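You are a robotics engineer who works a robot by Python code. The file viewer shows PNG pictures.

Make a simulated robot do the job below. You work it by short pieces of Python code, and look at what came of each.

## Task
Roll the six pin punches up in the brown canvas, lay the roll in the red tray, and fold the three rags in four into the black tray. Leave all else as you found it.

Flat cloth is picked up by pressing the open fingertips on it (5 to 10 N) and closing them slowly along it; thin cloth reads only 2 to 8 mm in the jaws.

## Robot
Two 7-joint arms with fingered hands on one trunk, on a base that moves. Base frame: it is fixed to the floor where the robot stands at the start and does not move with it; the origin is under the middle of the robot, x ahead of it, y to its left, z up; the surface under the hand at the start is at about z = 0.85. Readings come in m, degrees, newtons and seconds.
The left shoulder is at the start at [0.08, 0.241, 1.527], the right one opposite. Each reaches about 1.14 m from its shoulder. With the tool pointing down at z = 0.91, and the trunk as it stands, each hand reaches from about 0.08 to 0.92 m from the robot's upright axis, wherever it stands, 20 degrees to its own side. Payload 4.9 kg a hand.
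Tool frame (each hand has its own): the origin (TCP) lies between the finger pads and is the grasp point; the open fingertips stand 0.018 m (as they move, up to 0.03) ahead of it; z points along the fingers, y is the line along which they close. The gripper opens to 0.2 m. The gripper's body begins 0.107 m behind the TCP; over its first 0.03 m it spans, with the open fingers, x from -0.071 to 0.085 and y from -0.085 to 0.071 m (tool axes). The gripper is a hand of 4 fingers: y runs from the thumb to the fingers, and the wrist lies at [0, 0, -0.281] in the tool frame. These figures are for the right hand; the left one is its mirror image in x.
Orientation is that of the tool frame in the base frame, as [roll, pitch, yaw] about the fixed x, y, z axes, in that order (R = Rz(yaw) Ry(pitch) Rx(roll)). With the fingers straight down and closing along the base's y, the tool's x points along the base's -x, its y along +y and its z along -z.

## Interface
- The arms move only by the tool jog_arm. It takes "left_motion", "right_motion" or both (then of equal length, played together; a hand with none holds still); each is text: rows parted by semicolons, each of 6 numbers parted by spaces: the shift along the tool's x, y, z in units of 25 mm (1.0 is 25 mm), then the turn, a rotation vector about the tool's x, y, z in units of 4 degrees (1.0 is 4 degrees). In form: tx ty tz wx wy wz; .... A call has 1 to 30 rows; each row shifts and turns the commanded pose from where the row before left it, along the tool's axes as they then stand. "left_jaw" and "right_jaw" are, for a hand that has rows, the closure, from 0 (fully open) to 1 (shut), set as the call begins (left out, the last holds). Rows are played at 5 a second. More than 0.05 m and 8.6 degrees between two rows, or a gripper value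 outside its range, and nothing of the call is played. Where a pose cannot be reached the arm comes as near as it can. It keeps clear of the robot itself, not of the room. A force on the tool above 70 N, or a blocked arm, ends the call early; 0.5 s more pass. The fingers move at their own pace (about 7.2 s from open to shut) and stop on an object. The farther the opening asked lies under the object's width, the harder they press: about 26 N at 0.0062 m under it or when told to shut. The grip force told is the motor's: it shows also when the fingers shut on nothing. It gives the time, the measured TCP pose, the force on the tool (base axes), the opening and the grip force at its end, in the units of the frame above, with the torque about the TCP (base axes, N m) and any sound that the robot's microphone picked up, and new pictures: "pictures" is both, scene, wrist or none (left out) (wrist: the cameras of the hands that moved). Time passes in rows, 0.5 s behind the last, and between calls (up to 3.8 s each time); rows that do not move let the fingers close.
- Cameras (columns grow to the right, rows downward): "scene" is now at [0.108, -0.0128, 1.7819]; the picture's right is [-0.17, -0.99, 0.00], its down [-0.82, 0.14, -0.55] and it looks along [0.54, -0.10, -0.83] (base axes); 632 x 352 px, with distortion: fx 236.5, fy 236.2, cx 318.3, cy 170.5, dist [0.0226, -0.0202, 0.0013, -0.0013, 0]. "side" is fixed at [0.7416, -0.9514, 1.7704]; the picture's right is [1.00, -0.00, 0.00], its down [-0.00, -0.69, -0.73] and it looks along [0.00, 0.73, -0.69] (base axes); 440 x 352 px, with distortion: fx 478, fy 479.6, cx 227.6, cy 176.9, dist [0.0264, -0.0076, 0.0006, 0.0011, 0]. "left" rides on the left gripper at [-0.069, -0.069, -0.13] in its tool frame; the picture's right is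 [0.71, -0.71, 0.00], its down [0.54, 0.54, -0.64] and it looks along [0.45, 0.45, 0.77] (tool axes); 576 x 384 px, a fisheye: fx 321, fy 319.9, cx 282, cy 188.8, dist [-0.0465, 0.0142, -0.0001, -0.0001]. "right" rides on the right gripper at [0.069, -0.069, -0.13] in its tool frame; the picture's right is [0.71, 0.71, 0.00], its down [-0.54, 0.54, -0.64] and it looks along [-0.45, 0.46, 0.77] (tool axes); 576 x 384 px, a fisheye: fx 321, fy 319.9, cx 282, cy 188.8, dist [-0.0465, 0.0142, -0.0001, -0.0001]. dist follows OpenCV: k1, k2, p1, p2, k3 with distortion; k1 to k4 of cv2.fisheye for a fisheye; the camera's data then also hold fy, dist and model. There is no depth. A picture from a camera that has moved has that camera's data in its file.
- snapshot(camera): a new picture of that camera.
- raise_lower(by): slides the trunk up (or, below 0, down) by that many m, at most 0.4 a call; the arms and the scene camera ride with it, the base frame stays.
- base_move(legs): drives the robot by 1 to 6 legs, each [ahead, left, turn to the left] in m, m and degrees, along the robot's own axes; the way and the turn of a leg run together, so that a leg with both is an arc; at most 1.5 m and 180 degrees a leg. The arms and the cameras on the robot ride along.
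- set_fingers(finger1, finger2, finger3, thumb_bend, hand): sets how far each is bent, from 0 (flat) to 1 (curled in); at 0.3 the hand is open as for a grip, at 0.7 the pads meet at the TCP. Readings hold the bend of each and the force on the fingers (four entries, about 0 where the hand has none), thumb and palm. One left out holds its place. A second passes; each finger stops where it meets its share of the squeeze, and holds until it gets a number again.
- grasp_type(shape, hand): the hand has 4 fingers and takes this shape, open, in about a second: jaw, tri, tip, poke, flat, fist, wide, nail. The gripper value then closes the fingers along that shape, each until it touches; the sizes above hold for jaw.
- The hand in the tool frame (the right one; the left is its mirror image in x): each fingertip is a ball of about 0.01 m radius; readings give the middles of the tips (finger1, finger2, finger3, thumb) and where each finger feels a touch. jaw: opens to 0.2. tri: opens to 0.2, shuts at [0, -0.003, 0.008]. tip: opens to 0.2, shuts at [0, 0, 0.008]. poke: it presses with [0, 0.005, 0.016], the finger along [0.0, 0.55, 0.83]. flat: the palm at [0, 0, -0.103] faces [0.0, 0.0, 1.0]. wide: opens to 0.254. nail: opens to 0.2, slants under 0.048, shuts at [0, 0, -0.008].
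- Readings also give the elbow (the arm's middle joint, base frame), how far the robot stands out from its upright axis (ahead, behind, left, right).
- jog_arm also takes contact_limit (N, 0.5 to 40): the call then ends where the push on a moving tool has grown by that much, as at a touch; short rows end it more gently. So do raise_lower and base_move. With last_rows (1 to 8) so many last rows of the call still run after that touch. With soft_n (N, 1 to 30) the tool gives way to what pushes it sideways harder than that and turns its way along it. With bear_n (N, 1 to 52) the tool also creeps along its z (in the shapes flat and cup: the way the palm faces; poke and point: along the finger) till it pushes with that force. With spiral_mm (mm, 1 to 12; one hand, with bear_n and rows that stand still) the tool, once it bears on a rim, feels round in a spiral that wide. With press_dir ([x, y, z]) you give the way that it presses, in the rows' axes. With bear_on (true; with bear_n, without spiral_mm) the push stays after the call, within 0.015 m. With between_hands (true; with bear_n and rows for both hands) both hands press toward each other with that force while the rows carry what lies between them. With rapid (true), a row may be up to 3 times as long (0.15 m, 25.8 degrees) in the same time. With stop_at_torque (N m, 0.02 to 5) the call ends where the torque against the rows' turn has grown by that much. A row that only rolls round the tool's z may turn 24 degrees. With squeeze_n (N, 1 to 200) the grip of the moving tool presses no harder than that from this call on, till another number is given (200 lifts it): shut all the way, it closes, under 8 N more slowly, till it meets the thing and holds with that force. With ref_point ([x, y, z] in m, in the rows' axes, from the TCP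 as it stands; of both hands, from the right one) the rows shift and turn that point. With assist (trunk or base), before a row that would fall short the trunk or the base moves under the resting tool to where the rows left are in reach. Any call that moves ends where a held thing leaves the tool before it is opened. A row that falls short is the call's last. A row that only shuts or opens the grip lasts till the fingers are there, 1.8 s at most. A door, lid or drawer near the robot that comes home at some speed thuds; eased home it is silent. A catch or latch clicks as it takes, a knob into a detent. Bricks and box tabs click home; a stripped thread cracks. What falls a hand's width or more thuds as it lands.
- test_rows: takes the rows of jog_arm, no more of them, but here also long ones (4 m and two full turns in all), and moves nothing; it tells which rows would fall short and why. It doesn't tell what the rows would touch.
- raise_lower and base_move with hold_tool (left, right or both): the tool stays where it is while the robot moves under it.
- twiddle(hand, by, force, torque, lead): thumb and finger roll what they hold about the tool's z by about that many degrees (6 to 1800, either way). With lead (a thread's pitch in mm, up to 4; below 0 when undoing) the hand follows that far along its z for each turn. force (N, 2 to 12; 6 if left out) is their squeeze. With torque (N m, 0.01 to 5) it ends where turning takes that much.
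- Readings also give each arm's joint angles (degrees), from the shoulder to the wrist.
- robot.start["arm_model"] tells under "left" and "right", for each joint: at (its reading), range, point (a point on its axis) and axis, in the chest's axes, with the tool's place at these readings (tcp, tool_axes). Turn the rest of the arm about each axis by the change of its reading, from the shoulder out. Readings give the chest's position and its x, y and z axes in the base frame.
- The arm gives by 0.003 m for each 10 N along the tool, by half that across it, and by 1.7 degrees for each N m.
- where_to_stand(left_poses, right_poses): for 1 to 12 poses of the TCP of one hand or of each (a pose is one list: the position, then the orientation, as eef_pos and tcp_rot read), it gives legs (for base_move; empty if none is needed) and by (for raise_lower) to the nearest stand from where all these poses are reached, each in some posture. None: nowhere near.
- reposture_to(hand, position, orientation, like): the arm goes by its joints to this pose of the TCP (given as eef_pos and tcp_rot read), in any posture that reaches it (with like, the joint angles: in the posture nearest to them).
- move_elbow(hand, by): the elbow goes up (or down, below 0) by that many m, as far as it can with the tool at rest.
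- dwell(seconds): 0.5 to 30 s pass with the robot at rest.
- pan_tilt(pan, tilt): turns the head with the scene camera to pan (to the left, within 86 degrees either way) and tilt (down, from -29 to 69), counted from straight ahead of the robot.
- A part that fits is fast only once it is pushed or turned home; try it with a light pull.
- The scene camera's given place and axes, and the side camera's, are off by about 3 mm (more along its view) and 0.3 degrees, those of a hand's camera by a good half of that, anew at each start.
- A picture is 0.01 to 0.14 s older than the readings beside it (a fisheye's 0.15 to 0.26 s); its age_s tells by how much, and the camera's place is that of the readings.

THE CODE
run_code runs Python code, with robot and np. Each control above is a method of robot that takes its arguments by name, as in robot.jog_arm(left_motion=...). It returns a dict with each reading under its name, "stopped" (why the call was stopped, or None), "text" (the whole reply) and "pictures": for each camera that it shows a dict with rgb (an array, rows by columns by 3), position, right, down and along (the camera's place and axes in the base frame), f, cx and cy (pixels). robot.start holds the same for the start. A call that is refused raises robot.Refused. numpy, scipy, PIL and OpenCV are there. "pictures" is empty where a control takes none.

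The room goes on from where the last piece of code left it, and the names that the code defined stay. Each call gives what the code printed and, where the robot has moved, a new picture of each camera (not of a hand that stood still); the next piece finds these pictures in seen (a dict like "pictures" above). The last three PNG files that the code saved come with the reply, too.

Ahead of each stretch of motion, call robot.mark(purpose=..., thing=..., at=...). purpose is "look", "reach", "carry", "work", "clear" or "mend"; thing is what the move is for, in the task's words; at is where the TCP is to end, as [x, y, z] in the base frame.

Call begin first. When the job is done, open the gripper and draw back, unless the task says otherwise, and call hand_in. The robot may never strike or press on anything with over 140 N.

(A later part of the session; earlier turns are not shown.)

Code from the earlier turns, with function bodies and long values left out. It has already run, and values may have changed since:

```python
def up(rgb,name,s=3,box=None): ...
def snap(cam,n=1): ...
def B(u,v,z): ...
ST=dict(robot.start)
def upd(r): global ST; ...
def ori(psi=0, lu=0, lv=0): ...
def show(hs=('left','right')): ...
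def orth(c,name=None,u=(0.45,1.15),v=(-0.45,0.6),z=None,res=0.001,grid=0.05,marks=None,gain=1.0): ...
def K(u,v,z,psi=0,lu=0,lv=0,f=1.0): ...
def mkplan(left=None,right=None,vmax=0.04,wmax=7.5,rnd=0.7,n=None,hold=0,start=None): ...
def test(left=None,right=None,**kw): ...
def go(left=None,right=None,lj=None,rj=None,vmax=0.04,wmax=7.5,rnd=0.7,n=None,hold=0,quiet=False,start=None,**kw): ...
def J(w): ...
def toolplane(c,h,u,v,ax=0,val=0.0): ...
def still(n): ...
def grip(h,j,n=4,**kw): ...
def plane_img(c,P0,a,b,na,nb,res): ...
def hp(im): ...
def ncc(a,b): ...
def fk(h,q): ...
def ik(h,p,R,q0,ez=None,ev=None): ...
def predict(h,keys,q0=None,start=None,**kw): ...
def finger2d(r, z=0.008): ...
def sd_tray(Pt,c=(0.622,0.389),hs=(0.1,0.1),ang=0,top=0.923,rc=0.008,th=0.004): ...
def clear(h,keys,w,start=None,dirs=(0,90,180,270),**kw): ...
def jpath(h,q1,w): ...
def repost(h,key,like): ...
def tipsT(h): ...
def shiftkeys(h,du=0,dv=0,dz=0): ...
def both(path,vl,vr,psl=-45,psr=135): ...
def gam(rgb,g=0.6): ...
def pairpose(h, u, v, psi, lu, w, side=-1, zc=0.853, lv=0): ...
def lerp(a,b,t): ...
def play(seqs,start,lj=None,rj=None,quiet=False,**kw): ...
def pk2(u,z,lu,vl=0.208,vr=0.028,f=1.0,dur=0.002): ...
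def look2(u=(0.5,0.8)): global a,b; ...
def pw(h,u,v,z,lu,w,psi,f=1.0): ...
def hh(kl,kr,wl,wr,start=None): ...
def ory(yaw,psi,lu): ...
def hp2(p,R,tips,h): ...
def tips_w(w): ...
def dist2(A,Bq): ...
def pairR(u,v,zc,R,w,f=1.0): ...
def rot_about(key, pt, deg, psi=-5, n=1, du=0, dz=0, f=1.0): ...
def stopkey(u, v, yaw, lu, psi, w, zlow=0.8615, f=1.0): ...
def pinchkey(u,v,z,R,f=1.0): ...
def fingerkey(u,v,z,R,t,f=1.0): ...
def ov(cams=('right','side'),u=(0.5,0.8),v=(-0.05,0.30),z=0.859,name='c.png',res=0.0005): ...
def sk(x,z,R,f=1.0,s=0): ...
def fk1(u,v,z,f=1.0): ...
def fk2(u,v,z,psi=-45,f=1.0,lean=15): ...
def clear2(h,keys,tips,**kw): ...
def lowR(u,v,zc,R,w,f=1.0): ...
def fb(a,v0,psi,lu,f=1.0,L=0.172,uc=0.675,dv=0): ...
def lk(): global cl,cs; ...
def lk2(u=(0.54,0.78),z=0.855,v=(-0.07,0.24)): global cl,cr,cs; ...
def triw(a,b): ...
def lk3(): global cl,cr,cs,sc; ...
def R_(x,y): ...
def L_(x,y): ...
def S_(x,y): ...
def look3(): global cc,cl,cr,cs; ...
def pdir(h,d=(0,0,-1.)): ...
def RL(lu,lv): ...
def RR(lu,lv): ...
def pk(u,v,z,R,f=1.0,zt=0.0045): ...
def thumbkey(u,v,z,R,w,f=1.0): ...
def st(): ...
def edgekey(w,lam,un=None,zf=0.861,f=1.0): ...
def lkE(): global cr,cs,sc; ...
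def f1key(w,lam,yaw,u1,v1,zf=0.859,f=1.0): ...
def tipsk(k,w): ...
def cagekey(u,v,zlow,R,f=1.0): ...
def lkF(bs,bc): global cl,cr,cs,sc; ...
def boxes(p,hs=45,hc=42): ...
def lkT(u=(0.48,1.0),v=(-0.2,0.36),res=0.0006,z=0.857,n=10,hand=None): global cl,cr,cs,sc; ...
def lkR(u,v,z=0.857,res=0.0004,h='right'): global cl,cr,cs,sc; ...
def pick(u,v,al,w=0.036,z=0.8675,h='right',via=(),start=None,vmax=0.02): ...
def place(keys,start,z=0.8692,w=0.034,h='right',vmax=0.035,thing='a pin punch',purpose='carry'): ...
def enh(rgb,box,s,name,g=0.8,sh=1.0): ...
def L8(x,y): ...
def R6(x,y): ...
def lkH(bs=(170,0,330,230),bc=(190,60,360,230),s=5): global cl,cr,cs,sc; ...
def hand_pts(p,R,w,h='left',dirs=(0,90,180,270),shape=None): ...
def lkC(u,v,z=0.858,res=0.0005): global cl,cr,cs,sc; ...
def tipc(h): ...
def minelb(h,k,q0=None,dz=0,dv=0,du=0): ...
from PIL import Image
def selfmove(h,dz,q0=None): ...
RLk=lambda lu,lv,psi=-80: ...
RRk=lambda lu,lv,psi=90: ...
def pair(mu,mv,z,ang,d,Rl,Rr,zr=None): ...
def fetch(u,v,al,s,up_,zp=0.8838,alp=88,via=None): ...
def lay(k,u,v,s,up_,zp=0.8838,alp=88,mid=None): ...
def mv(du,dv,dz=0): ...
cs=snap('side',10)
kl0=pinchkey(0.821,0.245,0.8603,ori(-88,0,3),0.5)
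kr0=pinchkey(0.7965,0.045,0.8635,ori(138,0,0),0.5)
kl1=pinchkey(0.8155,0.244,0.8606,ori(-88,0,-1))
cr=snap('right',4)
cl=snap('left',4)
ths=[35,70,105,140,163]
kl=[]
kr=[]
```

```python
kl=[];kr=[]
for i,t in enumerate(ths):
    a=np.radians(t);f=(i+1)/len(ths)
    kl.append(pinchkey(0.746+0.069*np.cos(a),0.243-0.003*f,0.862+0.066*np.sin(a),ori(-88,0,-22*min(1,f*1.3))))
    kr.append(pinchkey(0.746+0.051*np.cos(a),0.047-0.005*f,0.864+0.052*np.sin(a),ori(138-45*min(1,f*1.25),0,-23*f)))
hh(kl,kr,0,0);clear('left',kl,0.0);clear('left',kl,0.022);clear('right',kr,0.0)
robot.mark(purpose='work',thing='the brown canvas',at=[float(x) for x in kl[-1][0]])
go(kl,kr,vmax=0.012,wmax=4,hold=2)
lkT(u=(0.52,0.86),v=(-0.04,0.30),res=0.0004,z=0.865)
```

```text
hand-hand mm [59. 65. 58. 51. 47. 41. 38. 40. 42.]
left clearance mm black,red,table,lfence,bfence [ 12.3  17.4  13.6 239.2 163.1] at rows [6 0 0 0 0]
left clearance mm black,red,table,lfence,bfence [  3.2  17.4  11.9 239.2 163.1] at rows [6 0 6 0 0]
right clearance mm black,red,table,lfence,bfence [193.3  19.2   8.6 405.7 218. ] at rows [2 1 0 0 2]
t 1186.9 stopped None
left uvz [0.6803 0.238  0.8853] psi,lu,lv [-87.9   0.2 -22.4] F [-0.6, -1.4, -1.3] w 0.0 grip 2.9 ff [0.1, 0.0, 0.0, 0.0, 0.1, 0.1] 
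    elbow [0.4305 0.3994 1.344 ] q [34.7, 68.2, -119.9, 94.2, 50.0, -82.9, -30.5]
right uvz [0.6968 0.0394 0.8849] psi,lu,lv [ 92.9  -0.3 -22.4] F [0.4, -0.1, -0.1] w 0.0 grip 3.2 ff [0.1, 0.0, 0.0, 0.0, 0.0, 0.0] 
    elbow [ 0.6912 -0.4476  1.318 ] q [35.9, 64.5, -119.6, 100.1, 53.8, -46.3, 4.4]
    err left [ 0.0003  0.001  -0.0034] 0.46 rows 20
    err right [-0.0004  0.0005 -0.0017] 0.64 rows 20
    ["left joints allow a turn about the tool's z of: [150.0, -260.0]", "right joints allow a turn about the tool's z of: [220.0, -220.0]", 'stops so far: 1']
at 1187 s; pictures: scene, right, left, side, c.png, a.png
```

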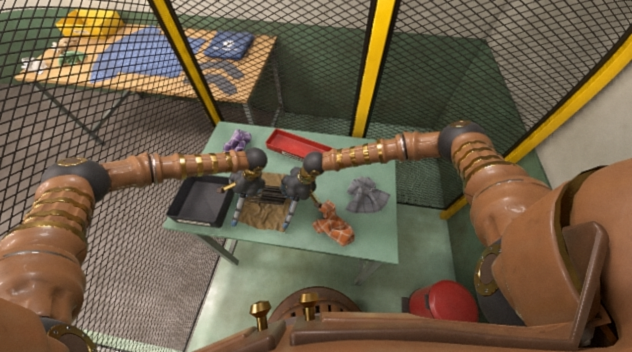

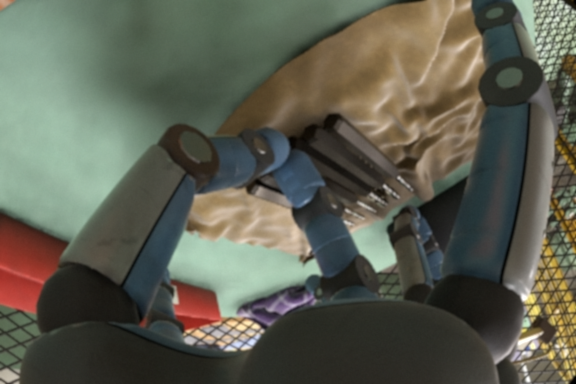

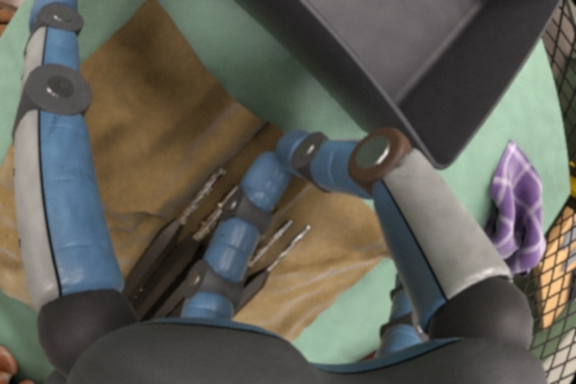

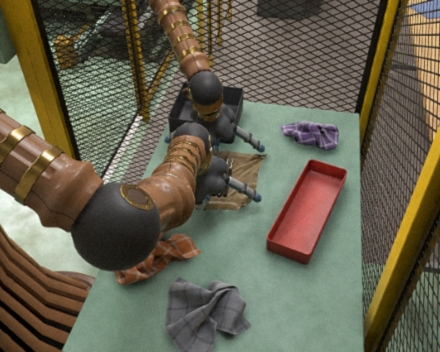

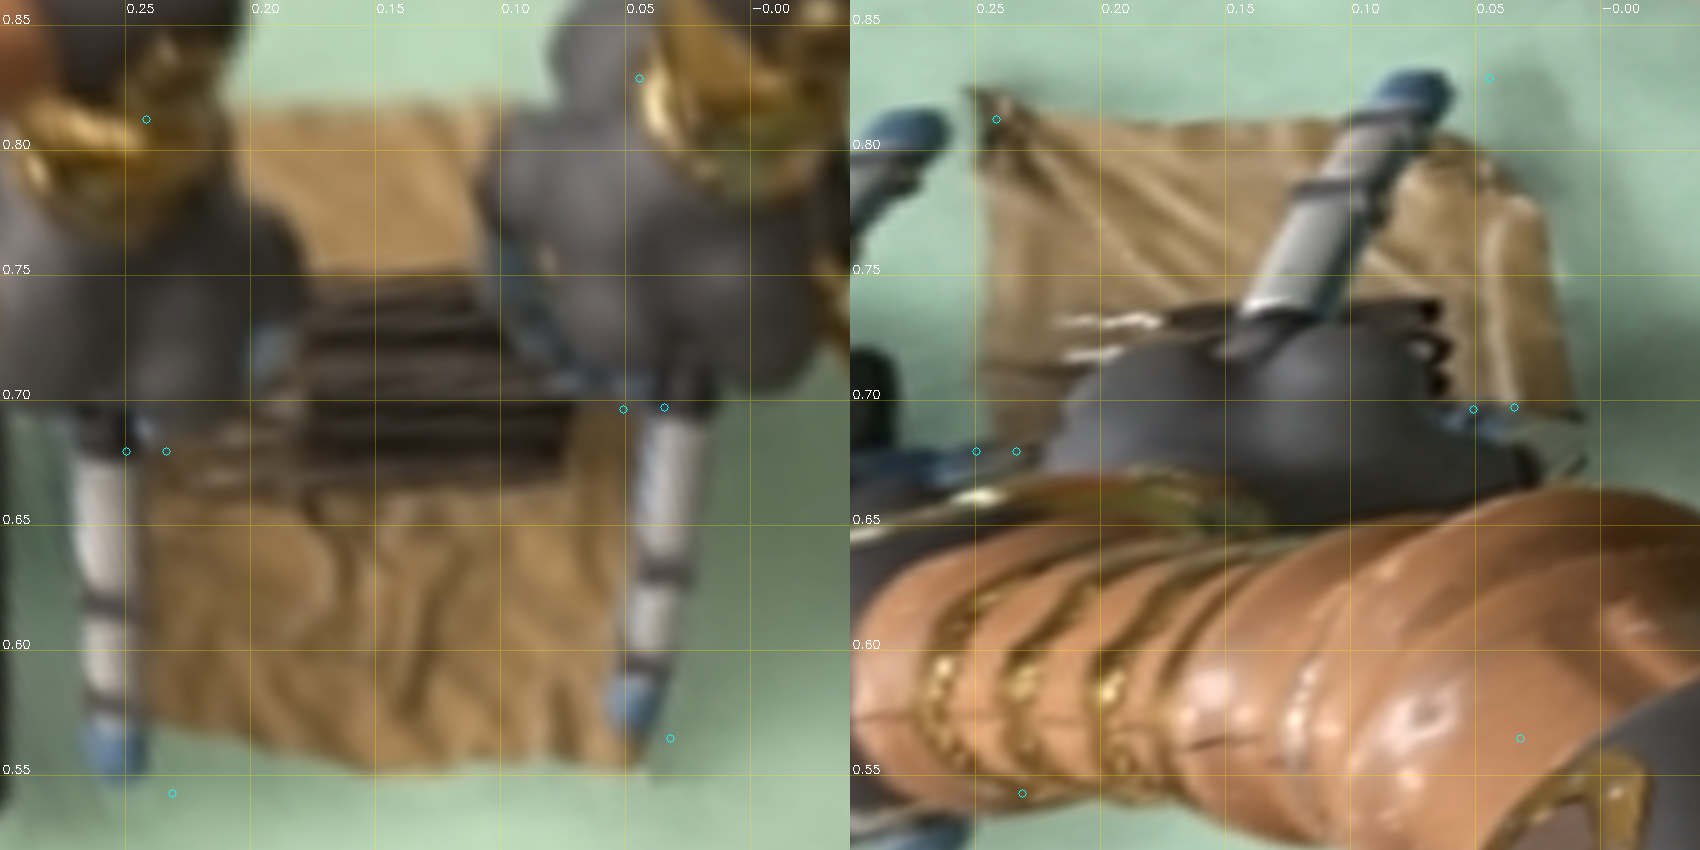

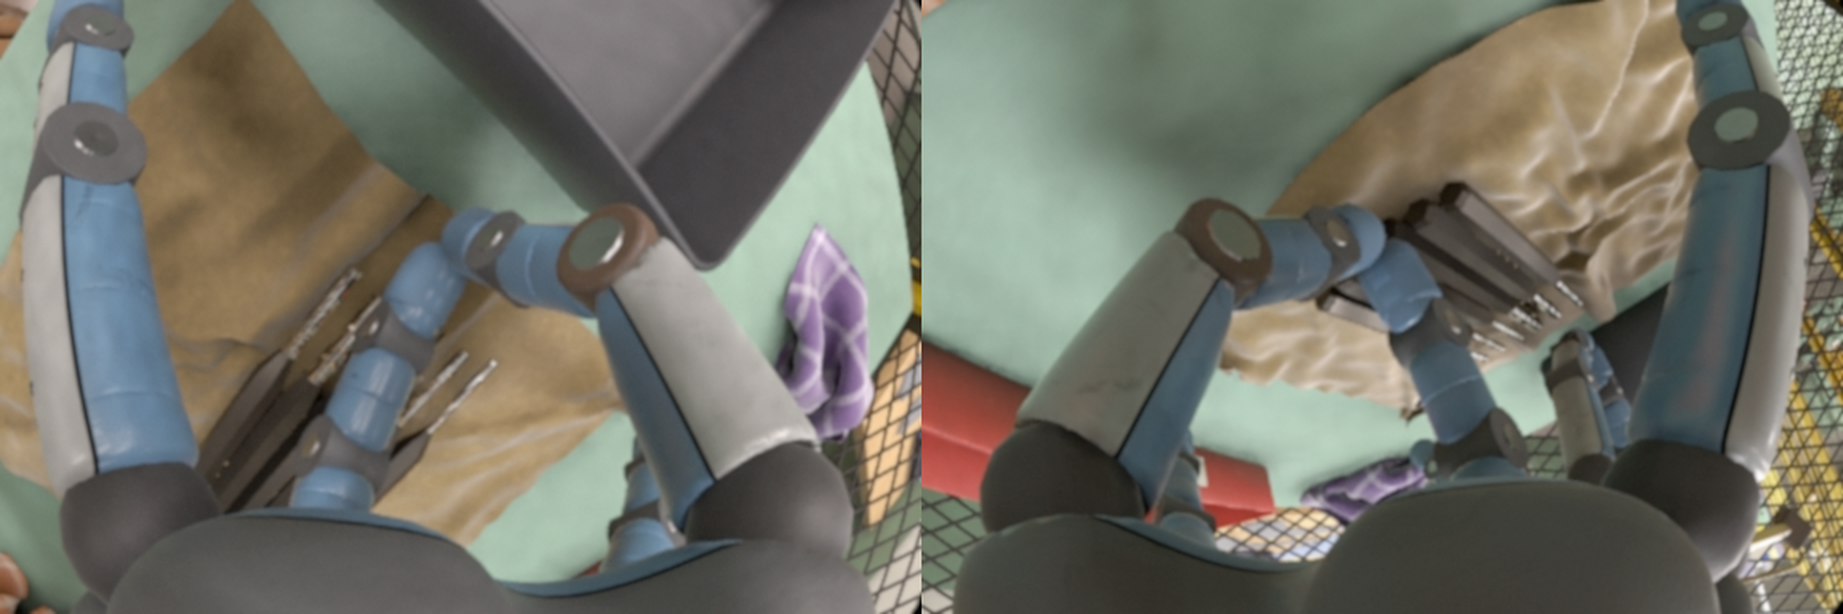

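```python
kl=[pinchkey(0.72,0.238,0.93,ori(-88,0,-12)),K(0.812,0.245,0.94,-88,0,3)]
kr=[pinchkey(0.73,0.04,0.925,ori(105,0,-14)),K(0.795,0.045,0.94,145,0,-4)]
hh(kl,kr,0.04,0.04);clear('left',kl,0.04);clear('right',kr,0.04)
robot.mark(purpose='mend',thing='the brown canvas',at=[float(x) for x in B(0.805,0.235,0.868)])
go([pinchkey(0.69,0.236,0.915,ori(-88,0,-20))],[pinchkey(0.70,0.04,0.905,ori(95,0,-21))],vmax=0.025,quiet=True)
go(kl,kr,lj=J(0.042),rj=J(0.042),vmax=0.02,hold=2)
def lkF():
    global cr,cl,cs
    cr=snap('right',8);cl=snap('left',8);cs=snap('side',10)
    up(np.hstack([gam(cl['rgb'],0.75),gam(cr['rgb'],0.75)]),'a.png',1.6)
    Image.fromarray(np.hstack([orth(cl,None,u=(0.72,0.86),v=(0.15,0.29),z=0.855,res=0.00025,gain=1.3,grid=0.02),orth(cr,None,u=(0.72,0.86),v=(-0.01,0.13),z=0.856,res=0.00025,gain=1.3,grid=0.02),orth(cs,None,u=(0.72,0.86),v=(-0.01,0.13),z=0.856,res=0.00025,gain=1.3,grid=0.02)])).save('c.png')
lkF()
```

```text
hand-hand mm [30. 32. 37. 42. 47. 57. 68. 60. 45. 38.]
left clearance mm black,red,table,lfence,bfence [ -7.1  56.6  16.5 224.5 161.6] at rows [0 4 0 5 5]
right clearance mm black,red,table,lfence,bfence [191.6  42.7  13.2 391.1 236.9] at rows [0 0 0 9 6]
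t 1190.6 stopped None
left uvz [0.8122 0.2457 0.9394] psi,lu,lv [-88.1   0.1   3.3] F [-0.7, 0.0, -0.7] w 0.0422 grip 0.0 ff [0.0, 0.0, 0.0, 0.1, 0.0, 0.1] 
    elbow [0.4397 0.3991 1.357 ] q [34.2, 68.5, -102.3, 73.9, 74.9, -71.4, -62.4]
right uvz [0.795  0.0453 0.9407] psi,lu,lv [145.1  -0.   -4. ] F [-0.1, 2.7, -1.2] w 0.0432 grip 0.0 ff [0.0, 0.0, 0.0, 0.0, 0.1, 0.0] 
    elbow [ 0.7424 -0.3326  1.433 ] q [19.1, 80.3, -119.1, 85.3, 81.2, -56.4, -55.9]
    err left [ 0.0002  0.0007 -0.0006] 0.33 rows 11
    err right [0.     0.0003 0.0007] 0.07 rows 11
    ["left joints allow a turn about the tool's z of: [110.0, -250.0]", "right joints allow a turn about the tool's z of: [260.0, -110.0]", 'stops so far: 1']
at 1191 s; pictures: scene, right, left, side, a.png, c.png
```

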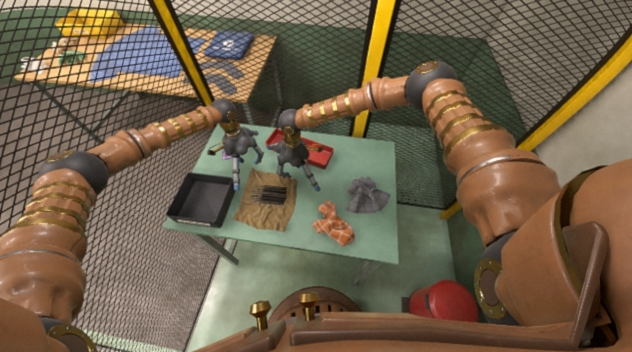

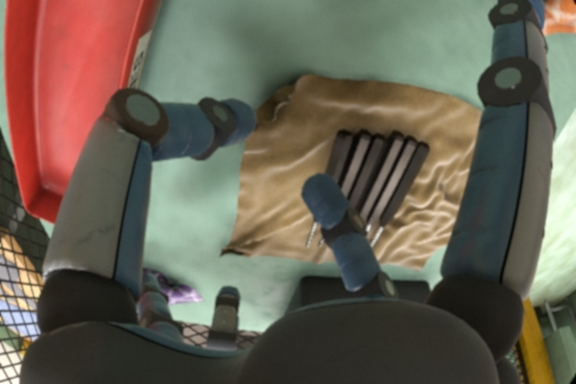

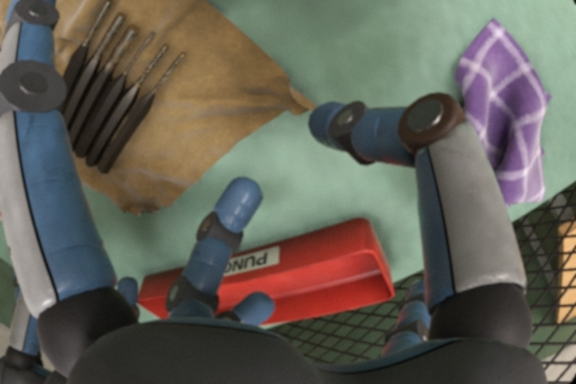

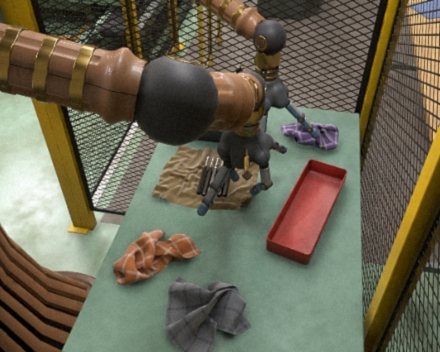

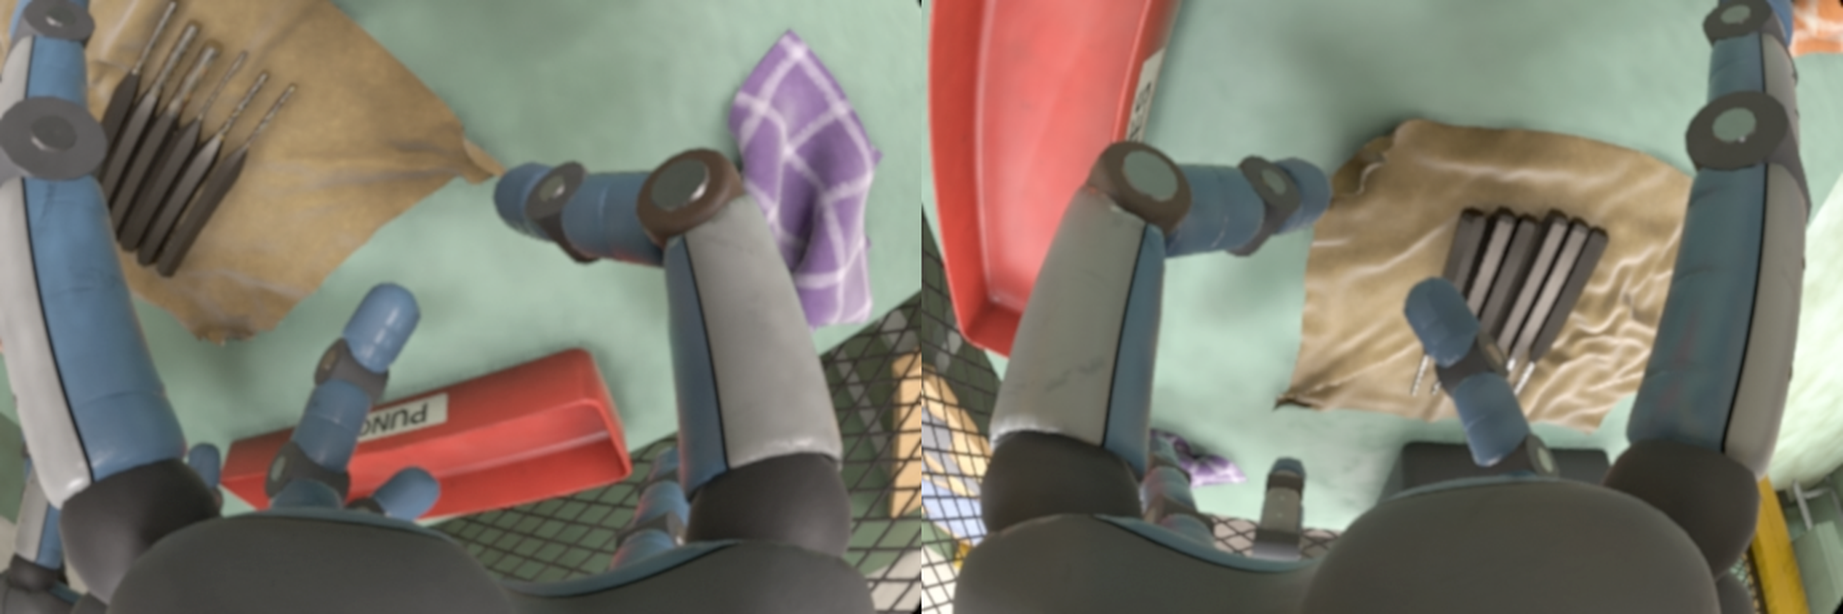

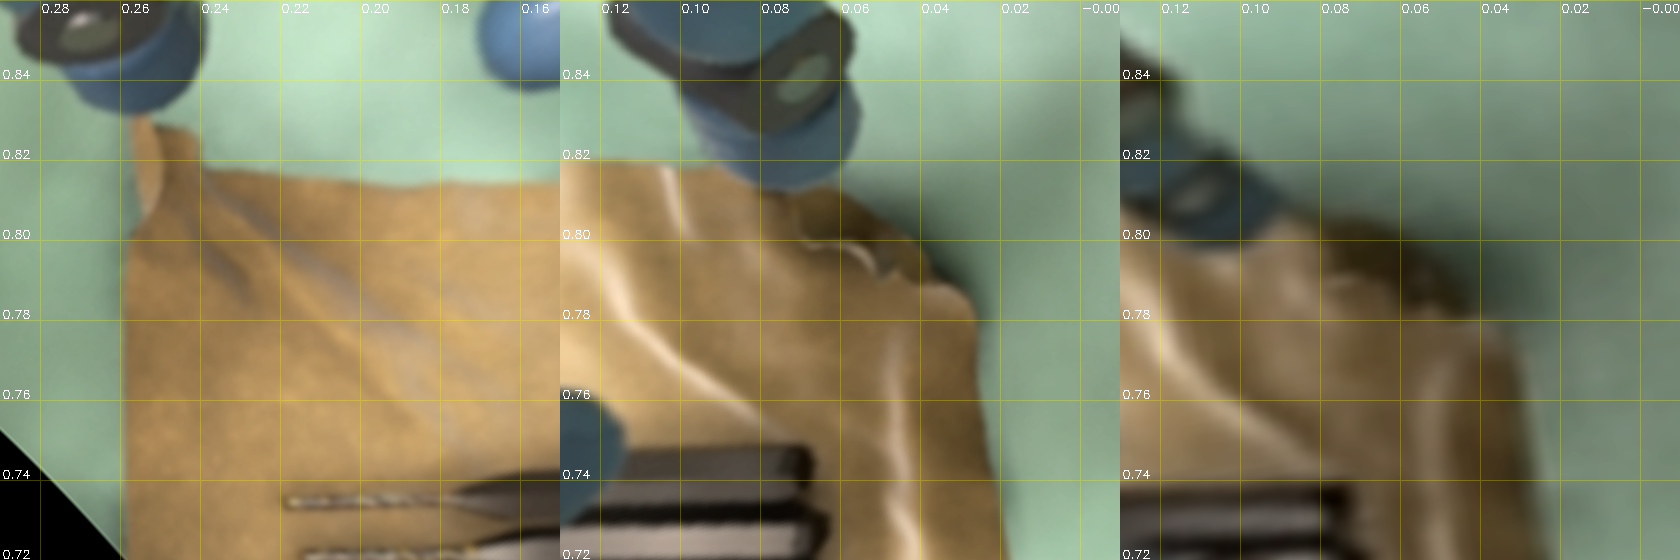

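```python
print(ST['right_bend'] if 'right_bend' in ST else [k for k in ST if 'right' in k])
kr0=pinchkey(0.797,0.057,0.8602,ori(92,0,0),0.5)
kr=[pinchkey(0.797,0.055,0.915,ori(95,0,0)),kr0]
kl=[pinchkey(0.80,0.245,0.93,ori(-88,0,2))]
clear('right',kr,0.04);hh(kl,kr,0.036,0.04)
```

```text
[0.0, 0.61, 0.0, 0.61]
right clearance mm black,red,table,lfence,bfence [168.1   4.6  -1.3 393.9 176.6] at rows [11 11 11  0 11]
hand-hand mm [44. 55. 67. 66. 57. 48. 41. 37. 37. 39. 38. 36.]
at 1191 s; pictures: none, as the robot has not moved
```

```python
kr0=pinchkey(0.797,0.056,0.8598,ori(92,-3,0),0.5)
kr=[pinchkey(0.797,0.055,0.915,ori(95,-3,0)),kr0]
kl=[pinchkey(0.80,0.243,0.915,ori(-88,0,2))]
clear('right',kr,0.04);hh(kl,kr,0.036,0.04)
go(kl,kr,lj=J(0.036),vmax=0.015,hold=2)
print(np.round(tipsT('right'),4))
r=upd(robot.set_fingers(finger2=0.78,thumb_bend=0.78,hand='right'));show(('right',));print(ST['right_fingertips'],ST['right_bend'])
cr=snap('right',4);up(gam(cr['rgb'],0.75),'a.png',2)
```

```text
right clearance mm black,red,table,lfence,bfence [167.7   7.3  -1.8 394.  177.9] at rows [10 11 11  0 11]
hand-hand mm [44. 55. 67. 66. 57. 48. 39. 34. 34. 36. 38. 39.]
t 1194.3 stopped None
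left uvz [0.7994 0.2432 0.9228] psi,lu,lv [-88.1  -0.1   1.9] F [0.3, -1.4, 0.4] w 0.0347 grip 0.1 ff [0.0, 0.0, 0.0, 0.0, 0.0, 0.0] 
    elbow [0.4335 0.4    1.349 ] q [34.9, 67.5, -103.9, 75.5, 72.1, -70.7, -60.3]
right uvz [0.7962 0.0566 0.8695] psi,lu,lv [91.8 -3.2  0.1] F [-1.2, 1.8, 4.3] w 0.0436 grip 0.1 ff [0.0, 0.1, 0.0, 0.0, 2.5, 0.1] 
    elbow [ 0.7198 -0.292   1.375 ] q [13.6, 72.4, -118.6, 75.2, 74.1, -58.6, -2.1]
    err left [-0.0006 -0.0001 -0.0002] 0.16 rows 18
    err right [-0.0004  0.0006  0.0017] 0.3 rows 18
    ["left joints allow a turn about the tool's z of: [110.0, -250.0]", "right joints allow a turn about the tool's z of: [200.0, -170.0]", 'stops so far: 1']
[[0.6516 0.0528 0.8721]
 [0.7954 0.0877 0.8605]
 [0.941  0.061  0.8901]
 [0.7977 0.0248 0.8618]]
t 1195.6 stopped None
right uvz [0.7966 0.0557 0.8697] psi,lu,lv [91.7 -3.1  0.4] F [0.7, -2.6, 6.2] w 0.1317 grip 2.4 ff [0.0, 0.0, 0.0, 0.0, 5.5, 0.0] 
    elbow [ 0.7196 -0.291   1.375 ] q [13.4, 72.4, -118.6, 75.1, 74.2, -58.9, -2.2]
[[0.1443, 0.0007, -0.0107], [0.0, 0.0021, -0.0007], [-0.1458, -0.0002, -0.0125], [-0.0005, -0.0205, 0.0079]] [0.0, 0.75, 0.0, 0.66]
at 1196 s; pictures: scene, right, left, side, a.png
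```

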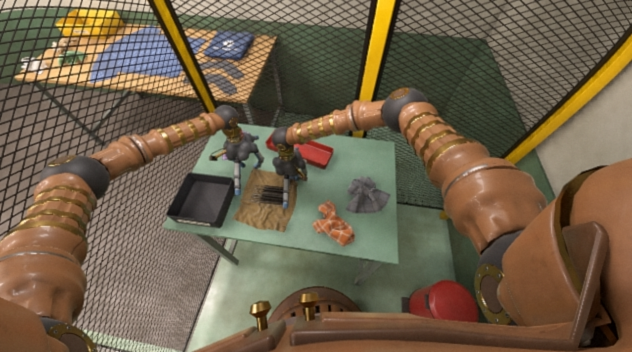

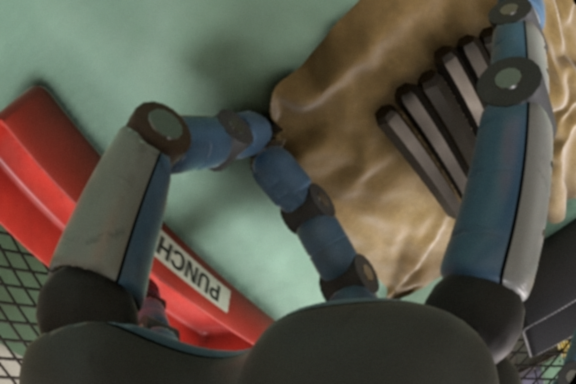

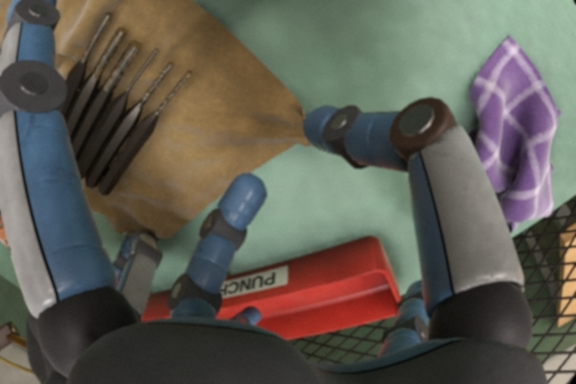

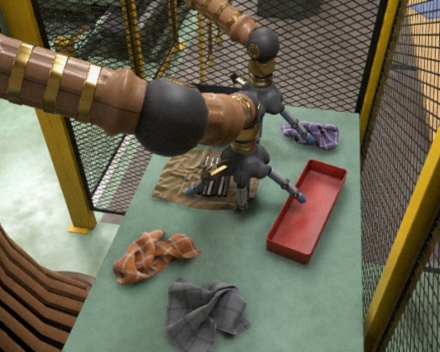

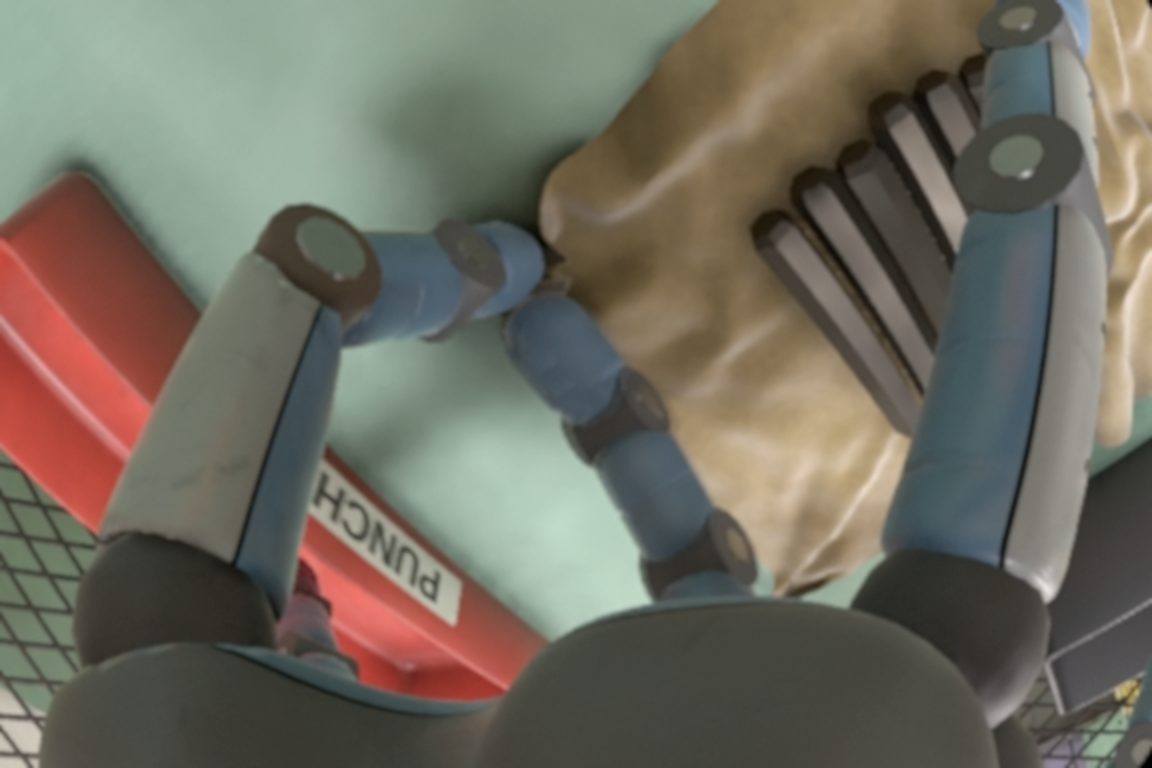

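```python
r=upd(robot.set_fingers(thumb_bend=0.78,hand='right'));show(('right',));print(ST['right_fingertips'],ST['right_bend'],ST.get('right_touch'))
cr=snap('right',4);up(gam(cr['rgb'],0.75),'a.png',2)
```

```text
t 1196.9 stopped None
right uvz [0.7968 0.0553 0.8708] psi,lu,lv [91.7 -3.1  0.5] F [1.0, -1.5, 7.7] w 0.1313 grip 4.0 ff [0.1, 0.0, 0.0, 0.0, 8.5, 0.0] 
    elbow [ 0.7206 -0.2908  1.376 ] q [13.4, 72.5, -118.6, 75.1, 74.3, -59.1, -2.2]
[[0.1443, 0.0007, -0.0107], [-0.0001, -0.0008, -0.0025], [-0.1458, -0.0002, -0.0125], [-0.0006, -0.0139, 0.0087]] [0.0, 0.76, 0.0, 0.69] [None, None, None, [0.0058, -0.0158, 0.0215]]
at 1197 s; pictures: scene, side, a.png
```

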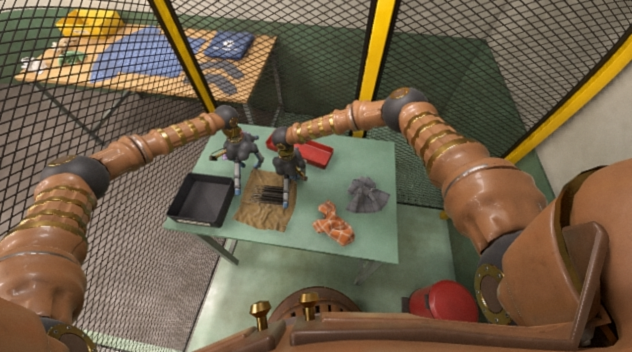

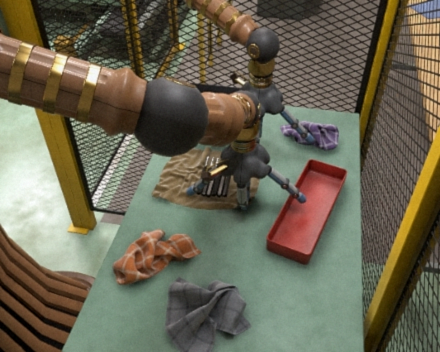

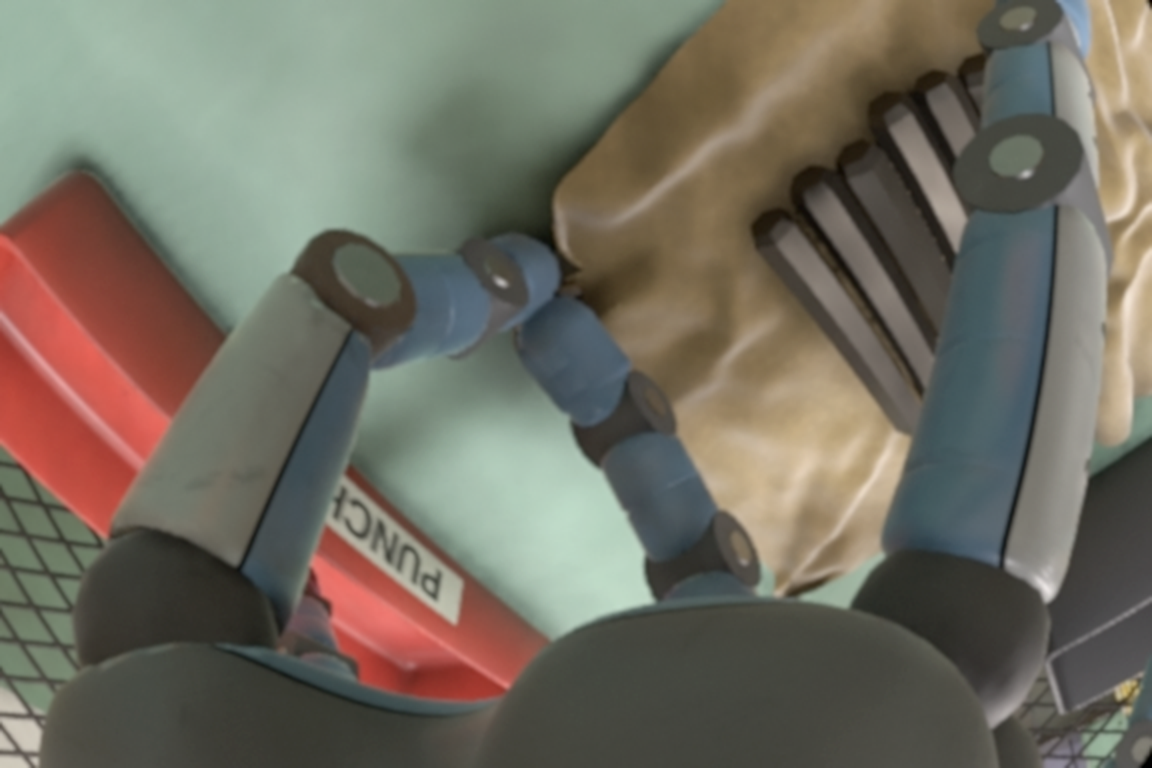

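```python
kq=pinchkey(0.789,0.056,0.879,ori(92,-3,0))
go(right=[kq],start={'right':kr0[:2]},vmax=0.006,hold=1)
print(ST['right_fingertips'],ST['right_bend'])
cr=snap('right',4);cl=snap('left',4);cs=snap('side',8)
up(gam(cr['rgb'],0.75),'a.png',2);enh(cs['rgb'],(200,160,290,225),10,'b.png');enh(cl['rgb'],(80,160,220,290),7,'c.png')
```

```text
t 1198.7 stopped None
right uvz [0.7883 0.056  0.887 ] psi,lu,lv [91.7 -3.   0. ] F [-0.1, 0.3, -0.3] w 0.1313 grip 0.0 ff [0.0, 0.0, 0.1, 0.0, 0.0, 0.0] 
    elbow [ 0.726 -0.298  1.388] q [14.4, 74.3, -118.9, 78.9, 74.4, -59.4, 0.1]
    err right [-0.0003  0.      0.    ] 0.3 rows 7
    ["right joints allow a turn about the tool's z of: [200.0, -170.0]", 'stops so far: 1']
[[0.1443, 0.0007, -0.0107], [0.0001, -0.0003, -0.0031], [-0.1458, -0.0002, -0.0125], [0.0006, -0.014, 0.0101]] [0.0, 0.76, 0.0, 0.7]
at 1199 s; pictures: scene, right, side, a.png, b.png, c.png
```

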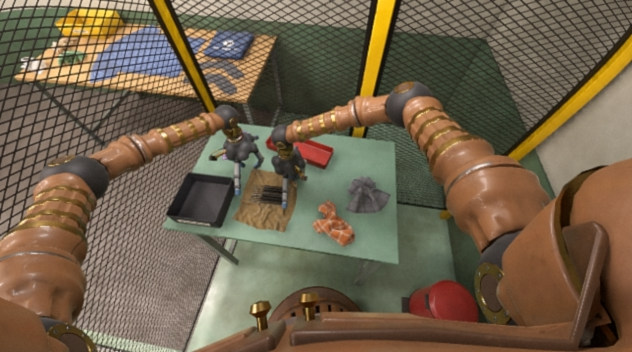

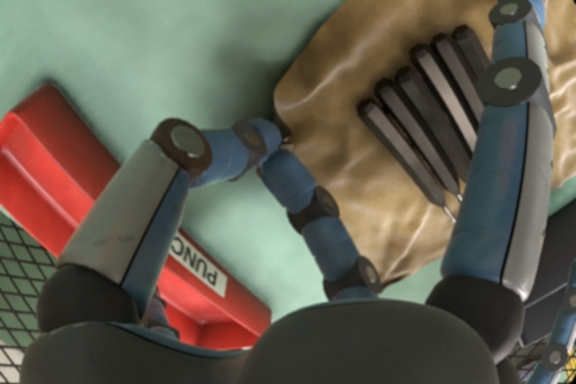

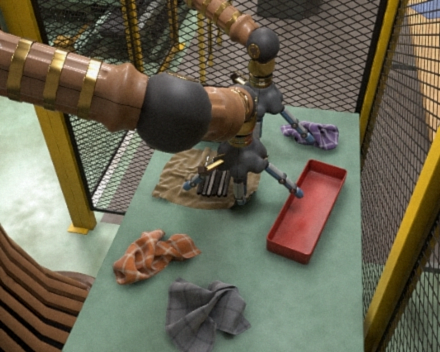

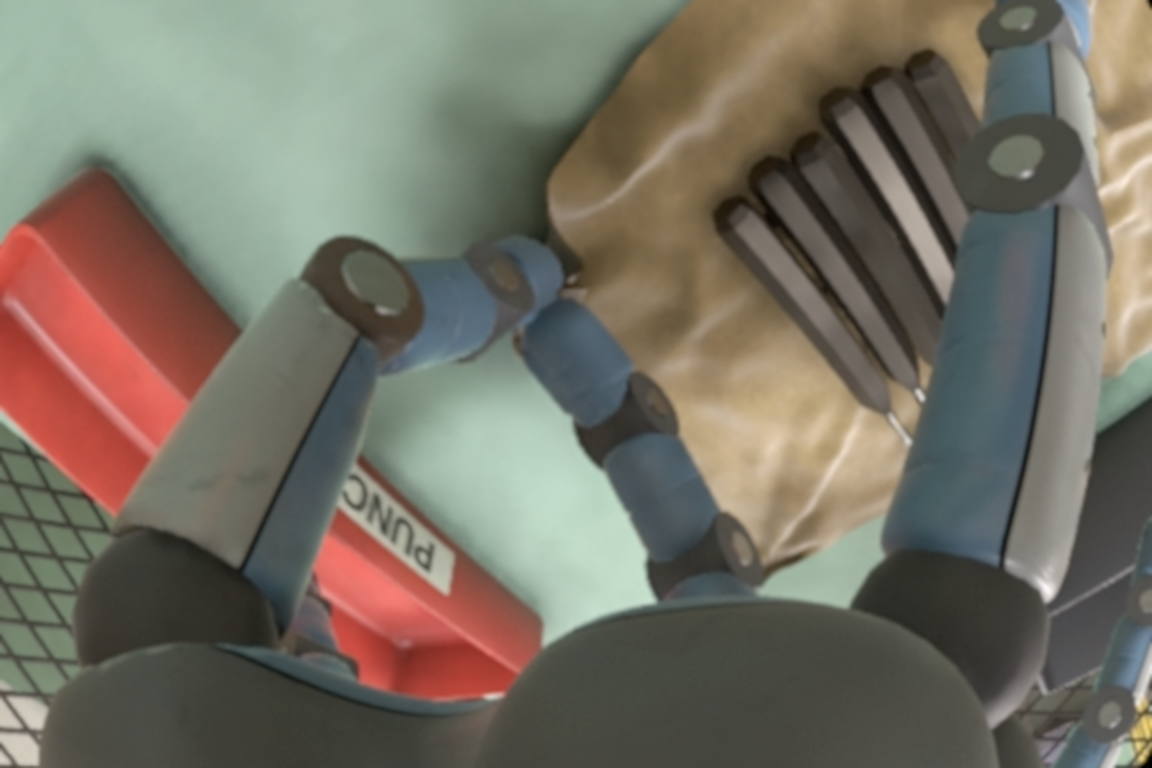

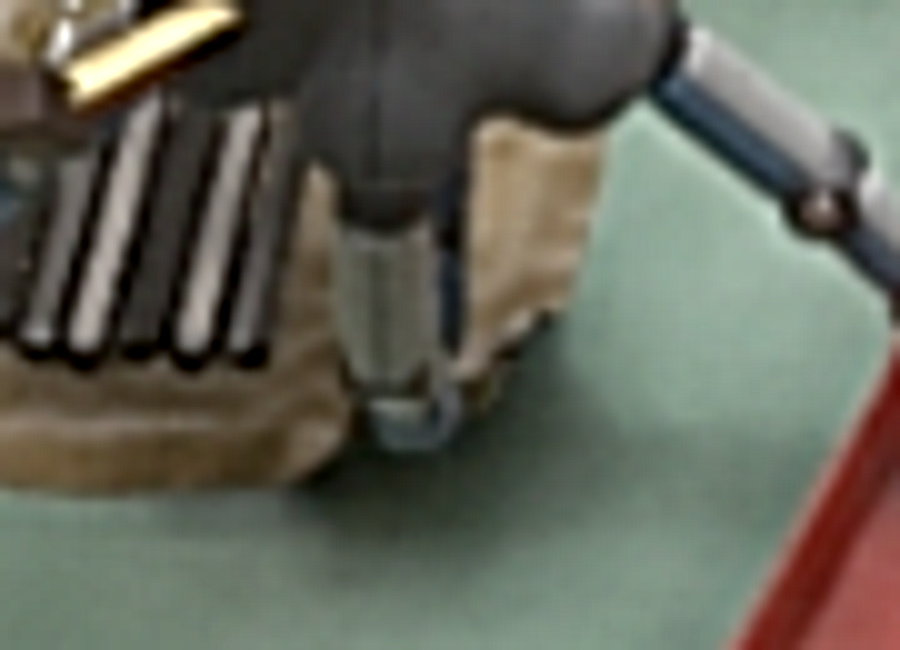

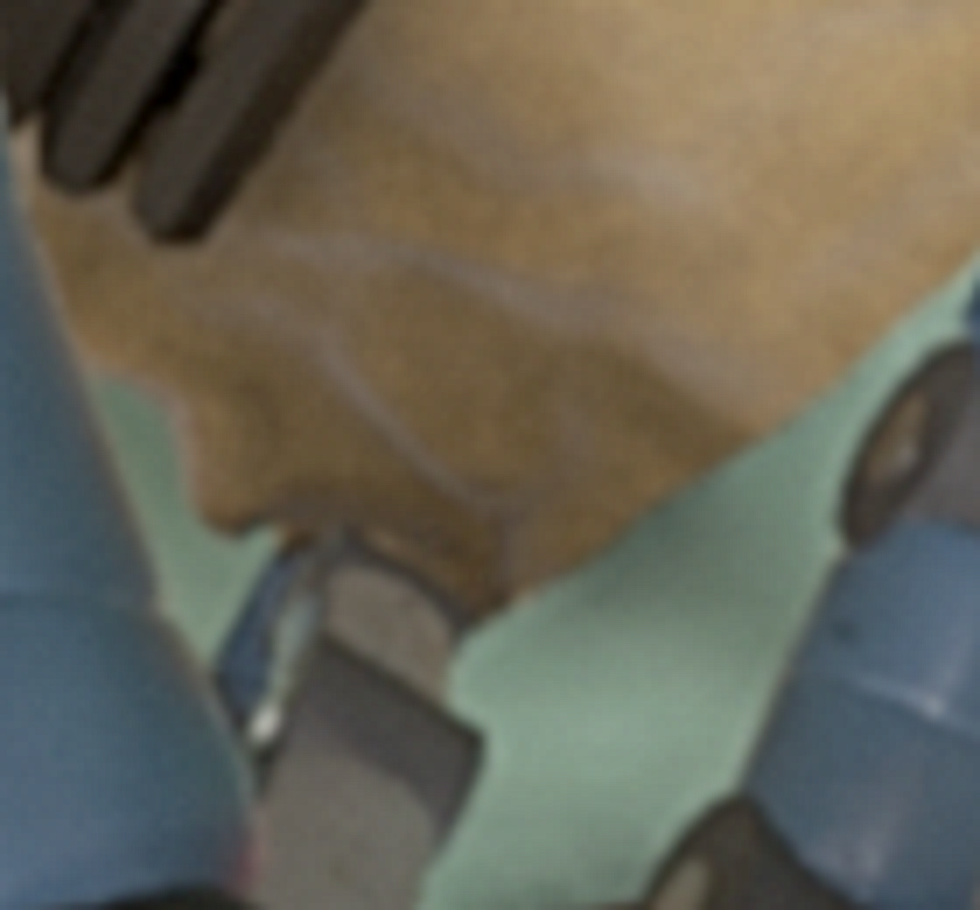

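```python
r=upd(robot.set_fingers(thumb_bend=0.77,hand='right'));print(ST['right_fingertips'],ST['right_bend'],ST['right_finger_force'])
kl0=pinchkey(0.799,0.240,0.8602,ori(-88,0,0),0.5)
robot.mark(purpose='reach',thing='the brown canvas',at=[float(x) for x in kl0[0]])
clear('left',[kl0],0.036);hh([kl0],None,0.036,0.02)
go([kl0],vmax=0.015,hold=1)
print(np.round(tipsT('left'),4))
cr=snap('right',4);cl=snap('left',4)
up(np.hstack([gam(cl['rgb'],0.75),gam(cr['rgb'],0.75)]),'a.png',1.6)
```

```text
[[0.1443, 0.0007, -0.0107], [0.0009, 0.0005, -0.0018], [-0.1458, -0.0002, -0.0125], [0.0006, -0.0131, 0.0092]] [0.0, 0.75, 0.0, 0.7] 0.1
left clearance mm black,red,table,lfence,bfence [ 39.6  16.5  -1.3 229.5 174.1] at rows [2 4 4 0 0]
hand-hand mm [38. 35. 31. 31. 32.]
t 1202.2 stopped None
left uvz [0.7987 0.2392 0.8694] psi,lu,lv [-87.7  -0.2  -0. ] F [-0.6, -0.9, 3.4] w 0.0353 grip 0.1 ff [0.0, 0.1, 0.0, 0.0, 2.1, 0.0] 
    elbow [0.4409 0.3759 1.324 ] q [31.9, 64.2, -105.8, 69.8, 69.2, -67.4, -60.1]
    err left [-0.0003 -0.0008  0.0012] 0.36 rows 10
    ["left joints allow a turn about the tool's z of: [110.0, -250.0]", 'stops so far: 1']
[[0.6528 0.2334 0.882 ]
 [0.7998 0.2127 0.8612]
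 [0.9445 0.2455 0.883 ]
 [0.797  0.2666 0.8613]]
at 1206 s; pictures: scene, left, side, a.png
```

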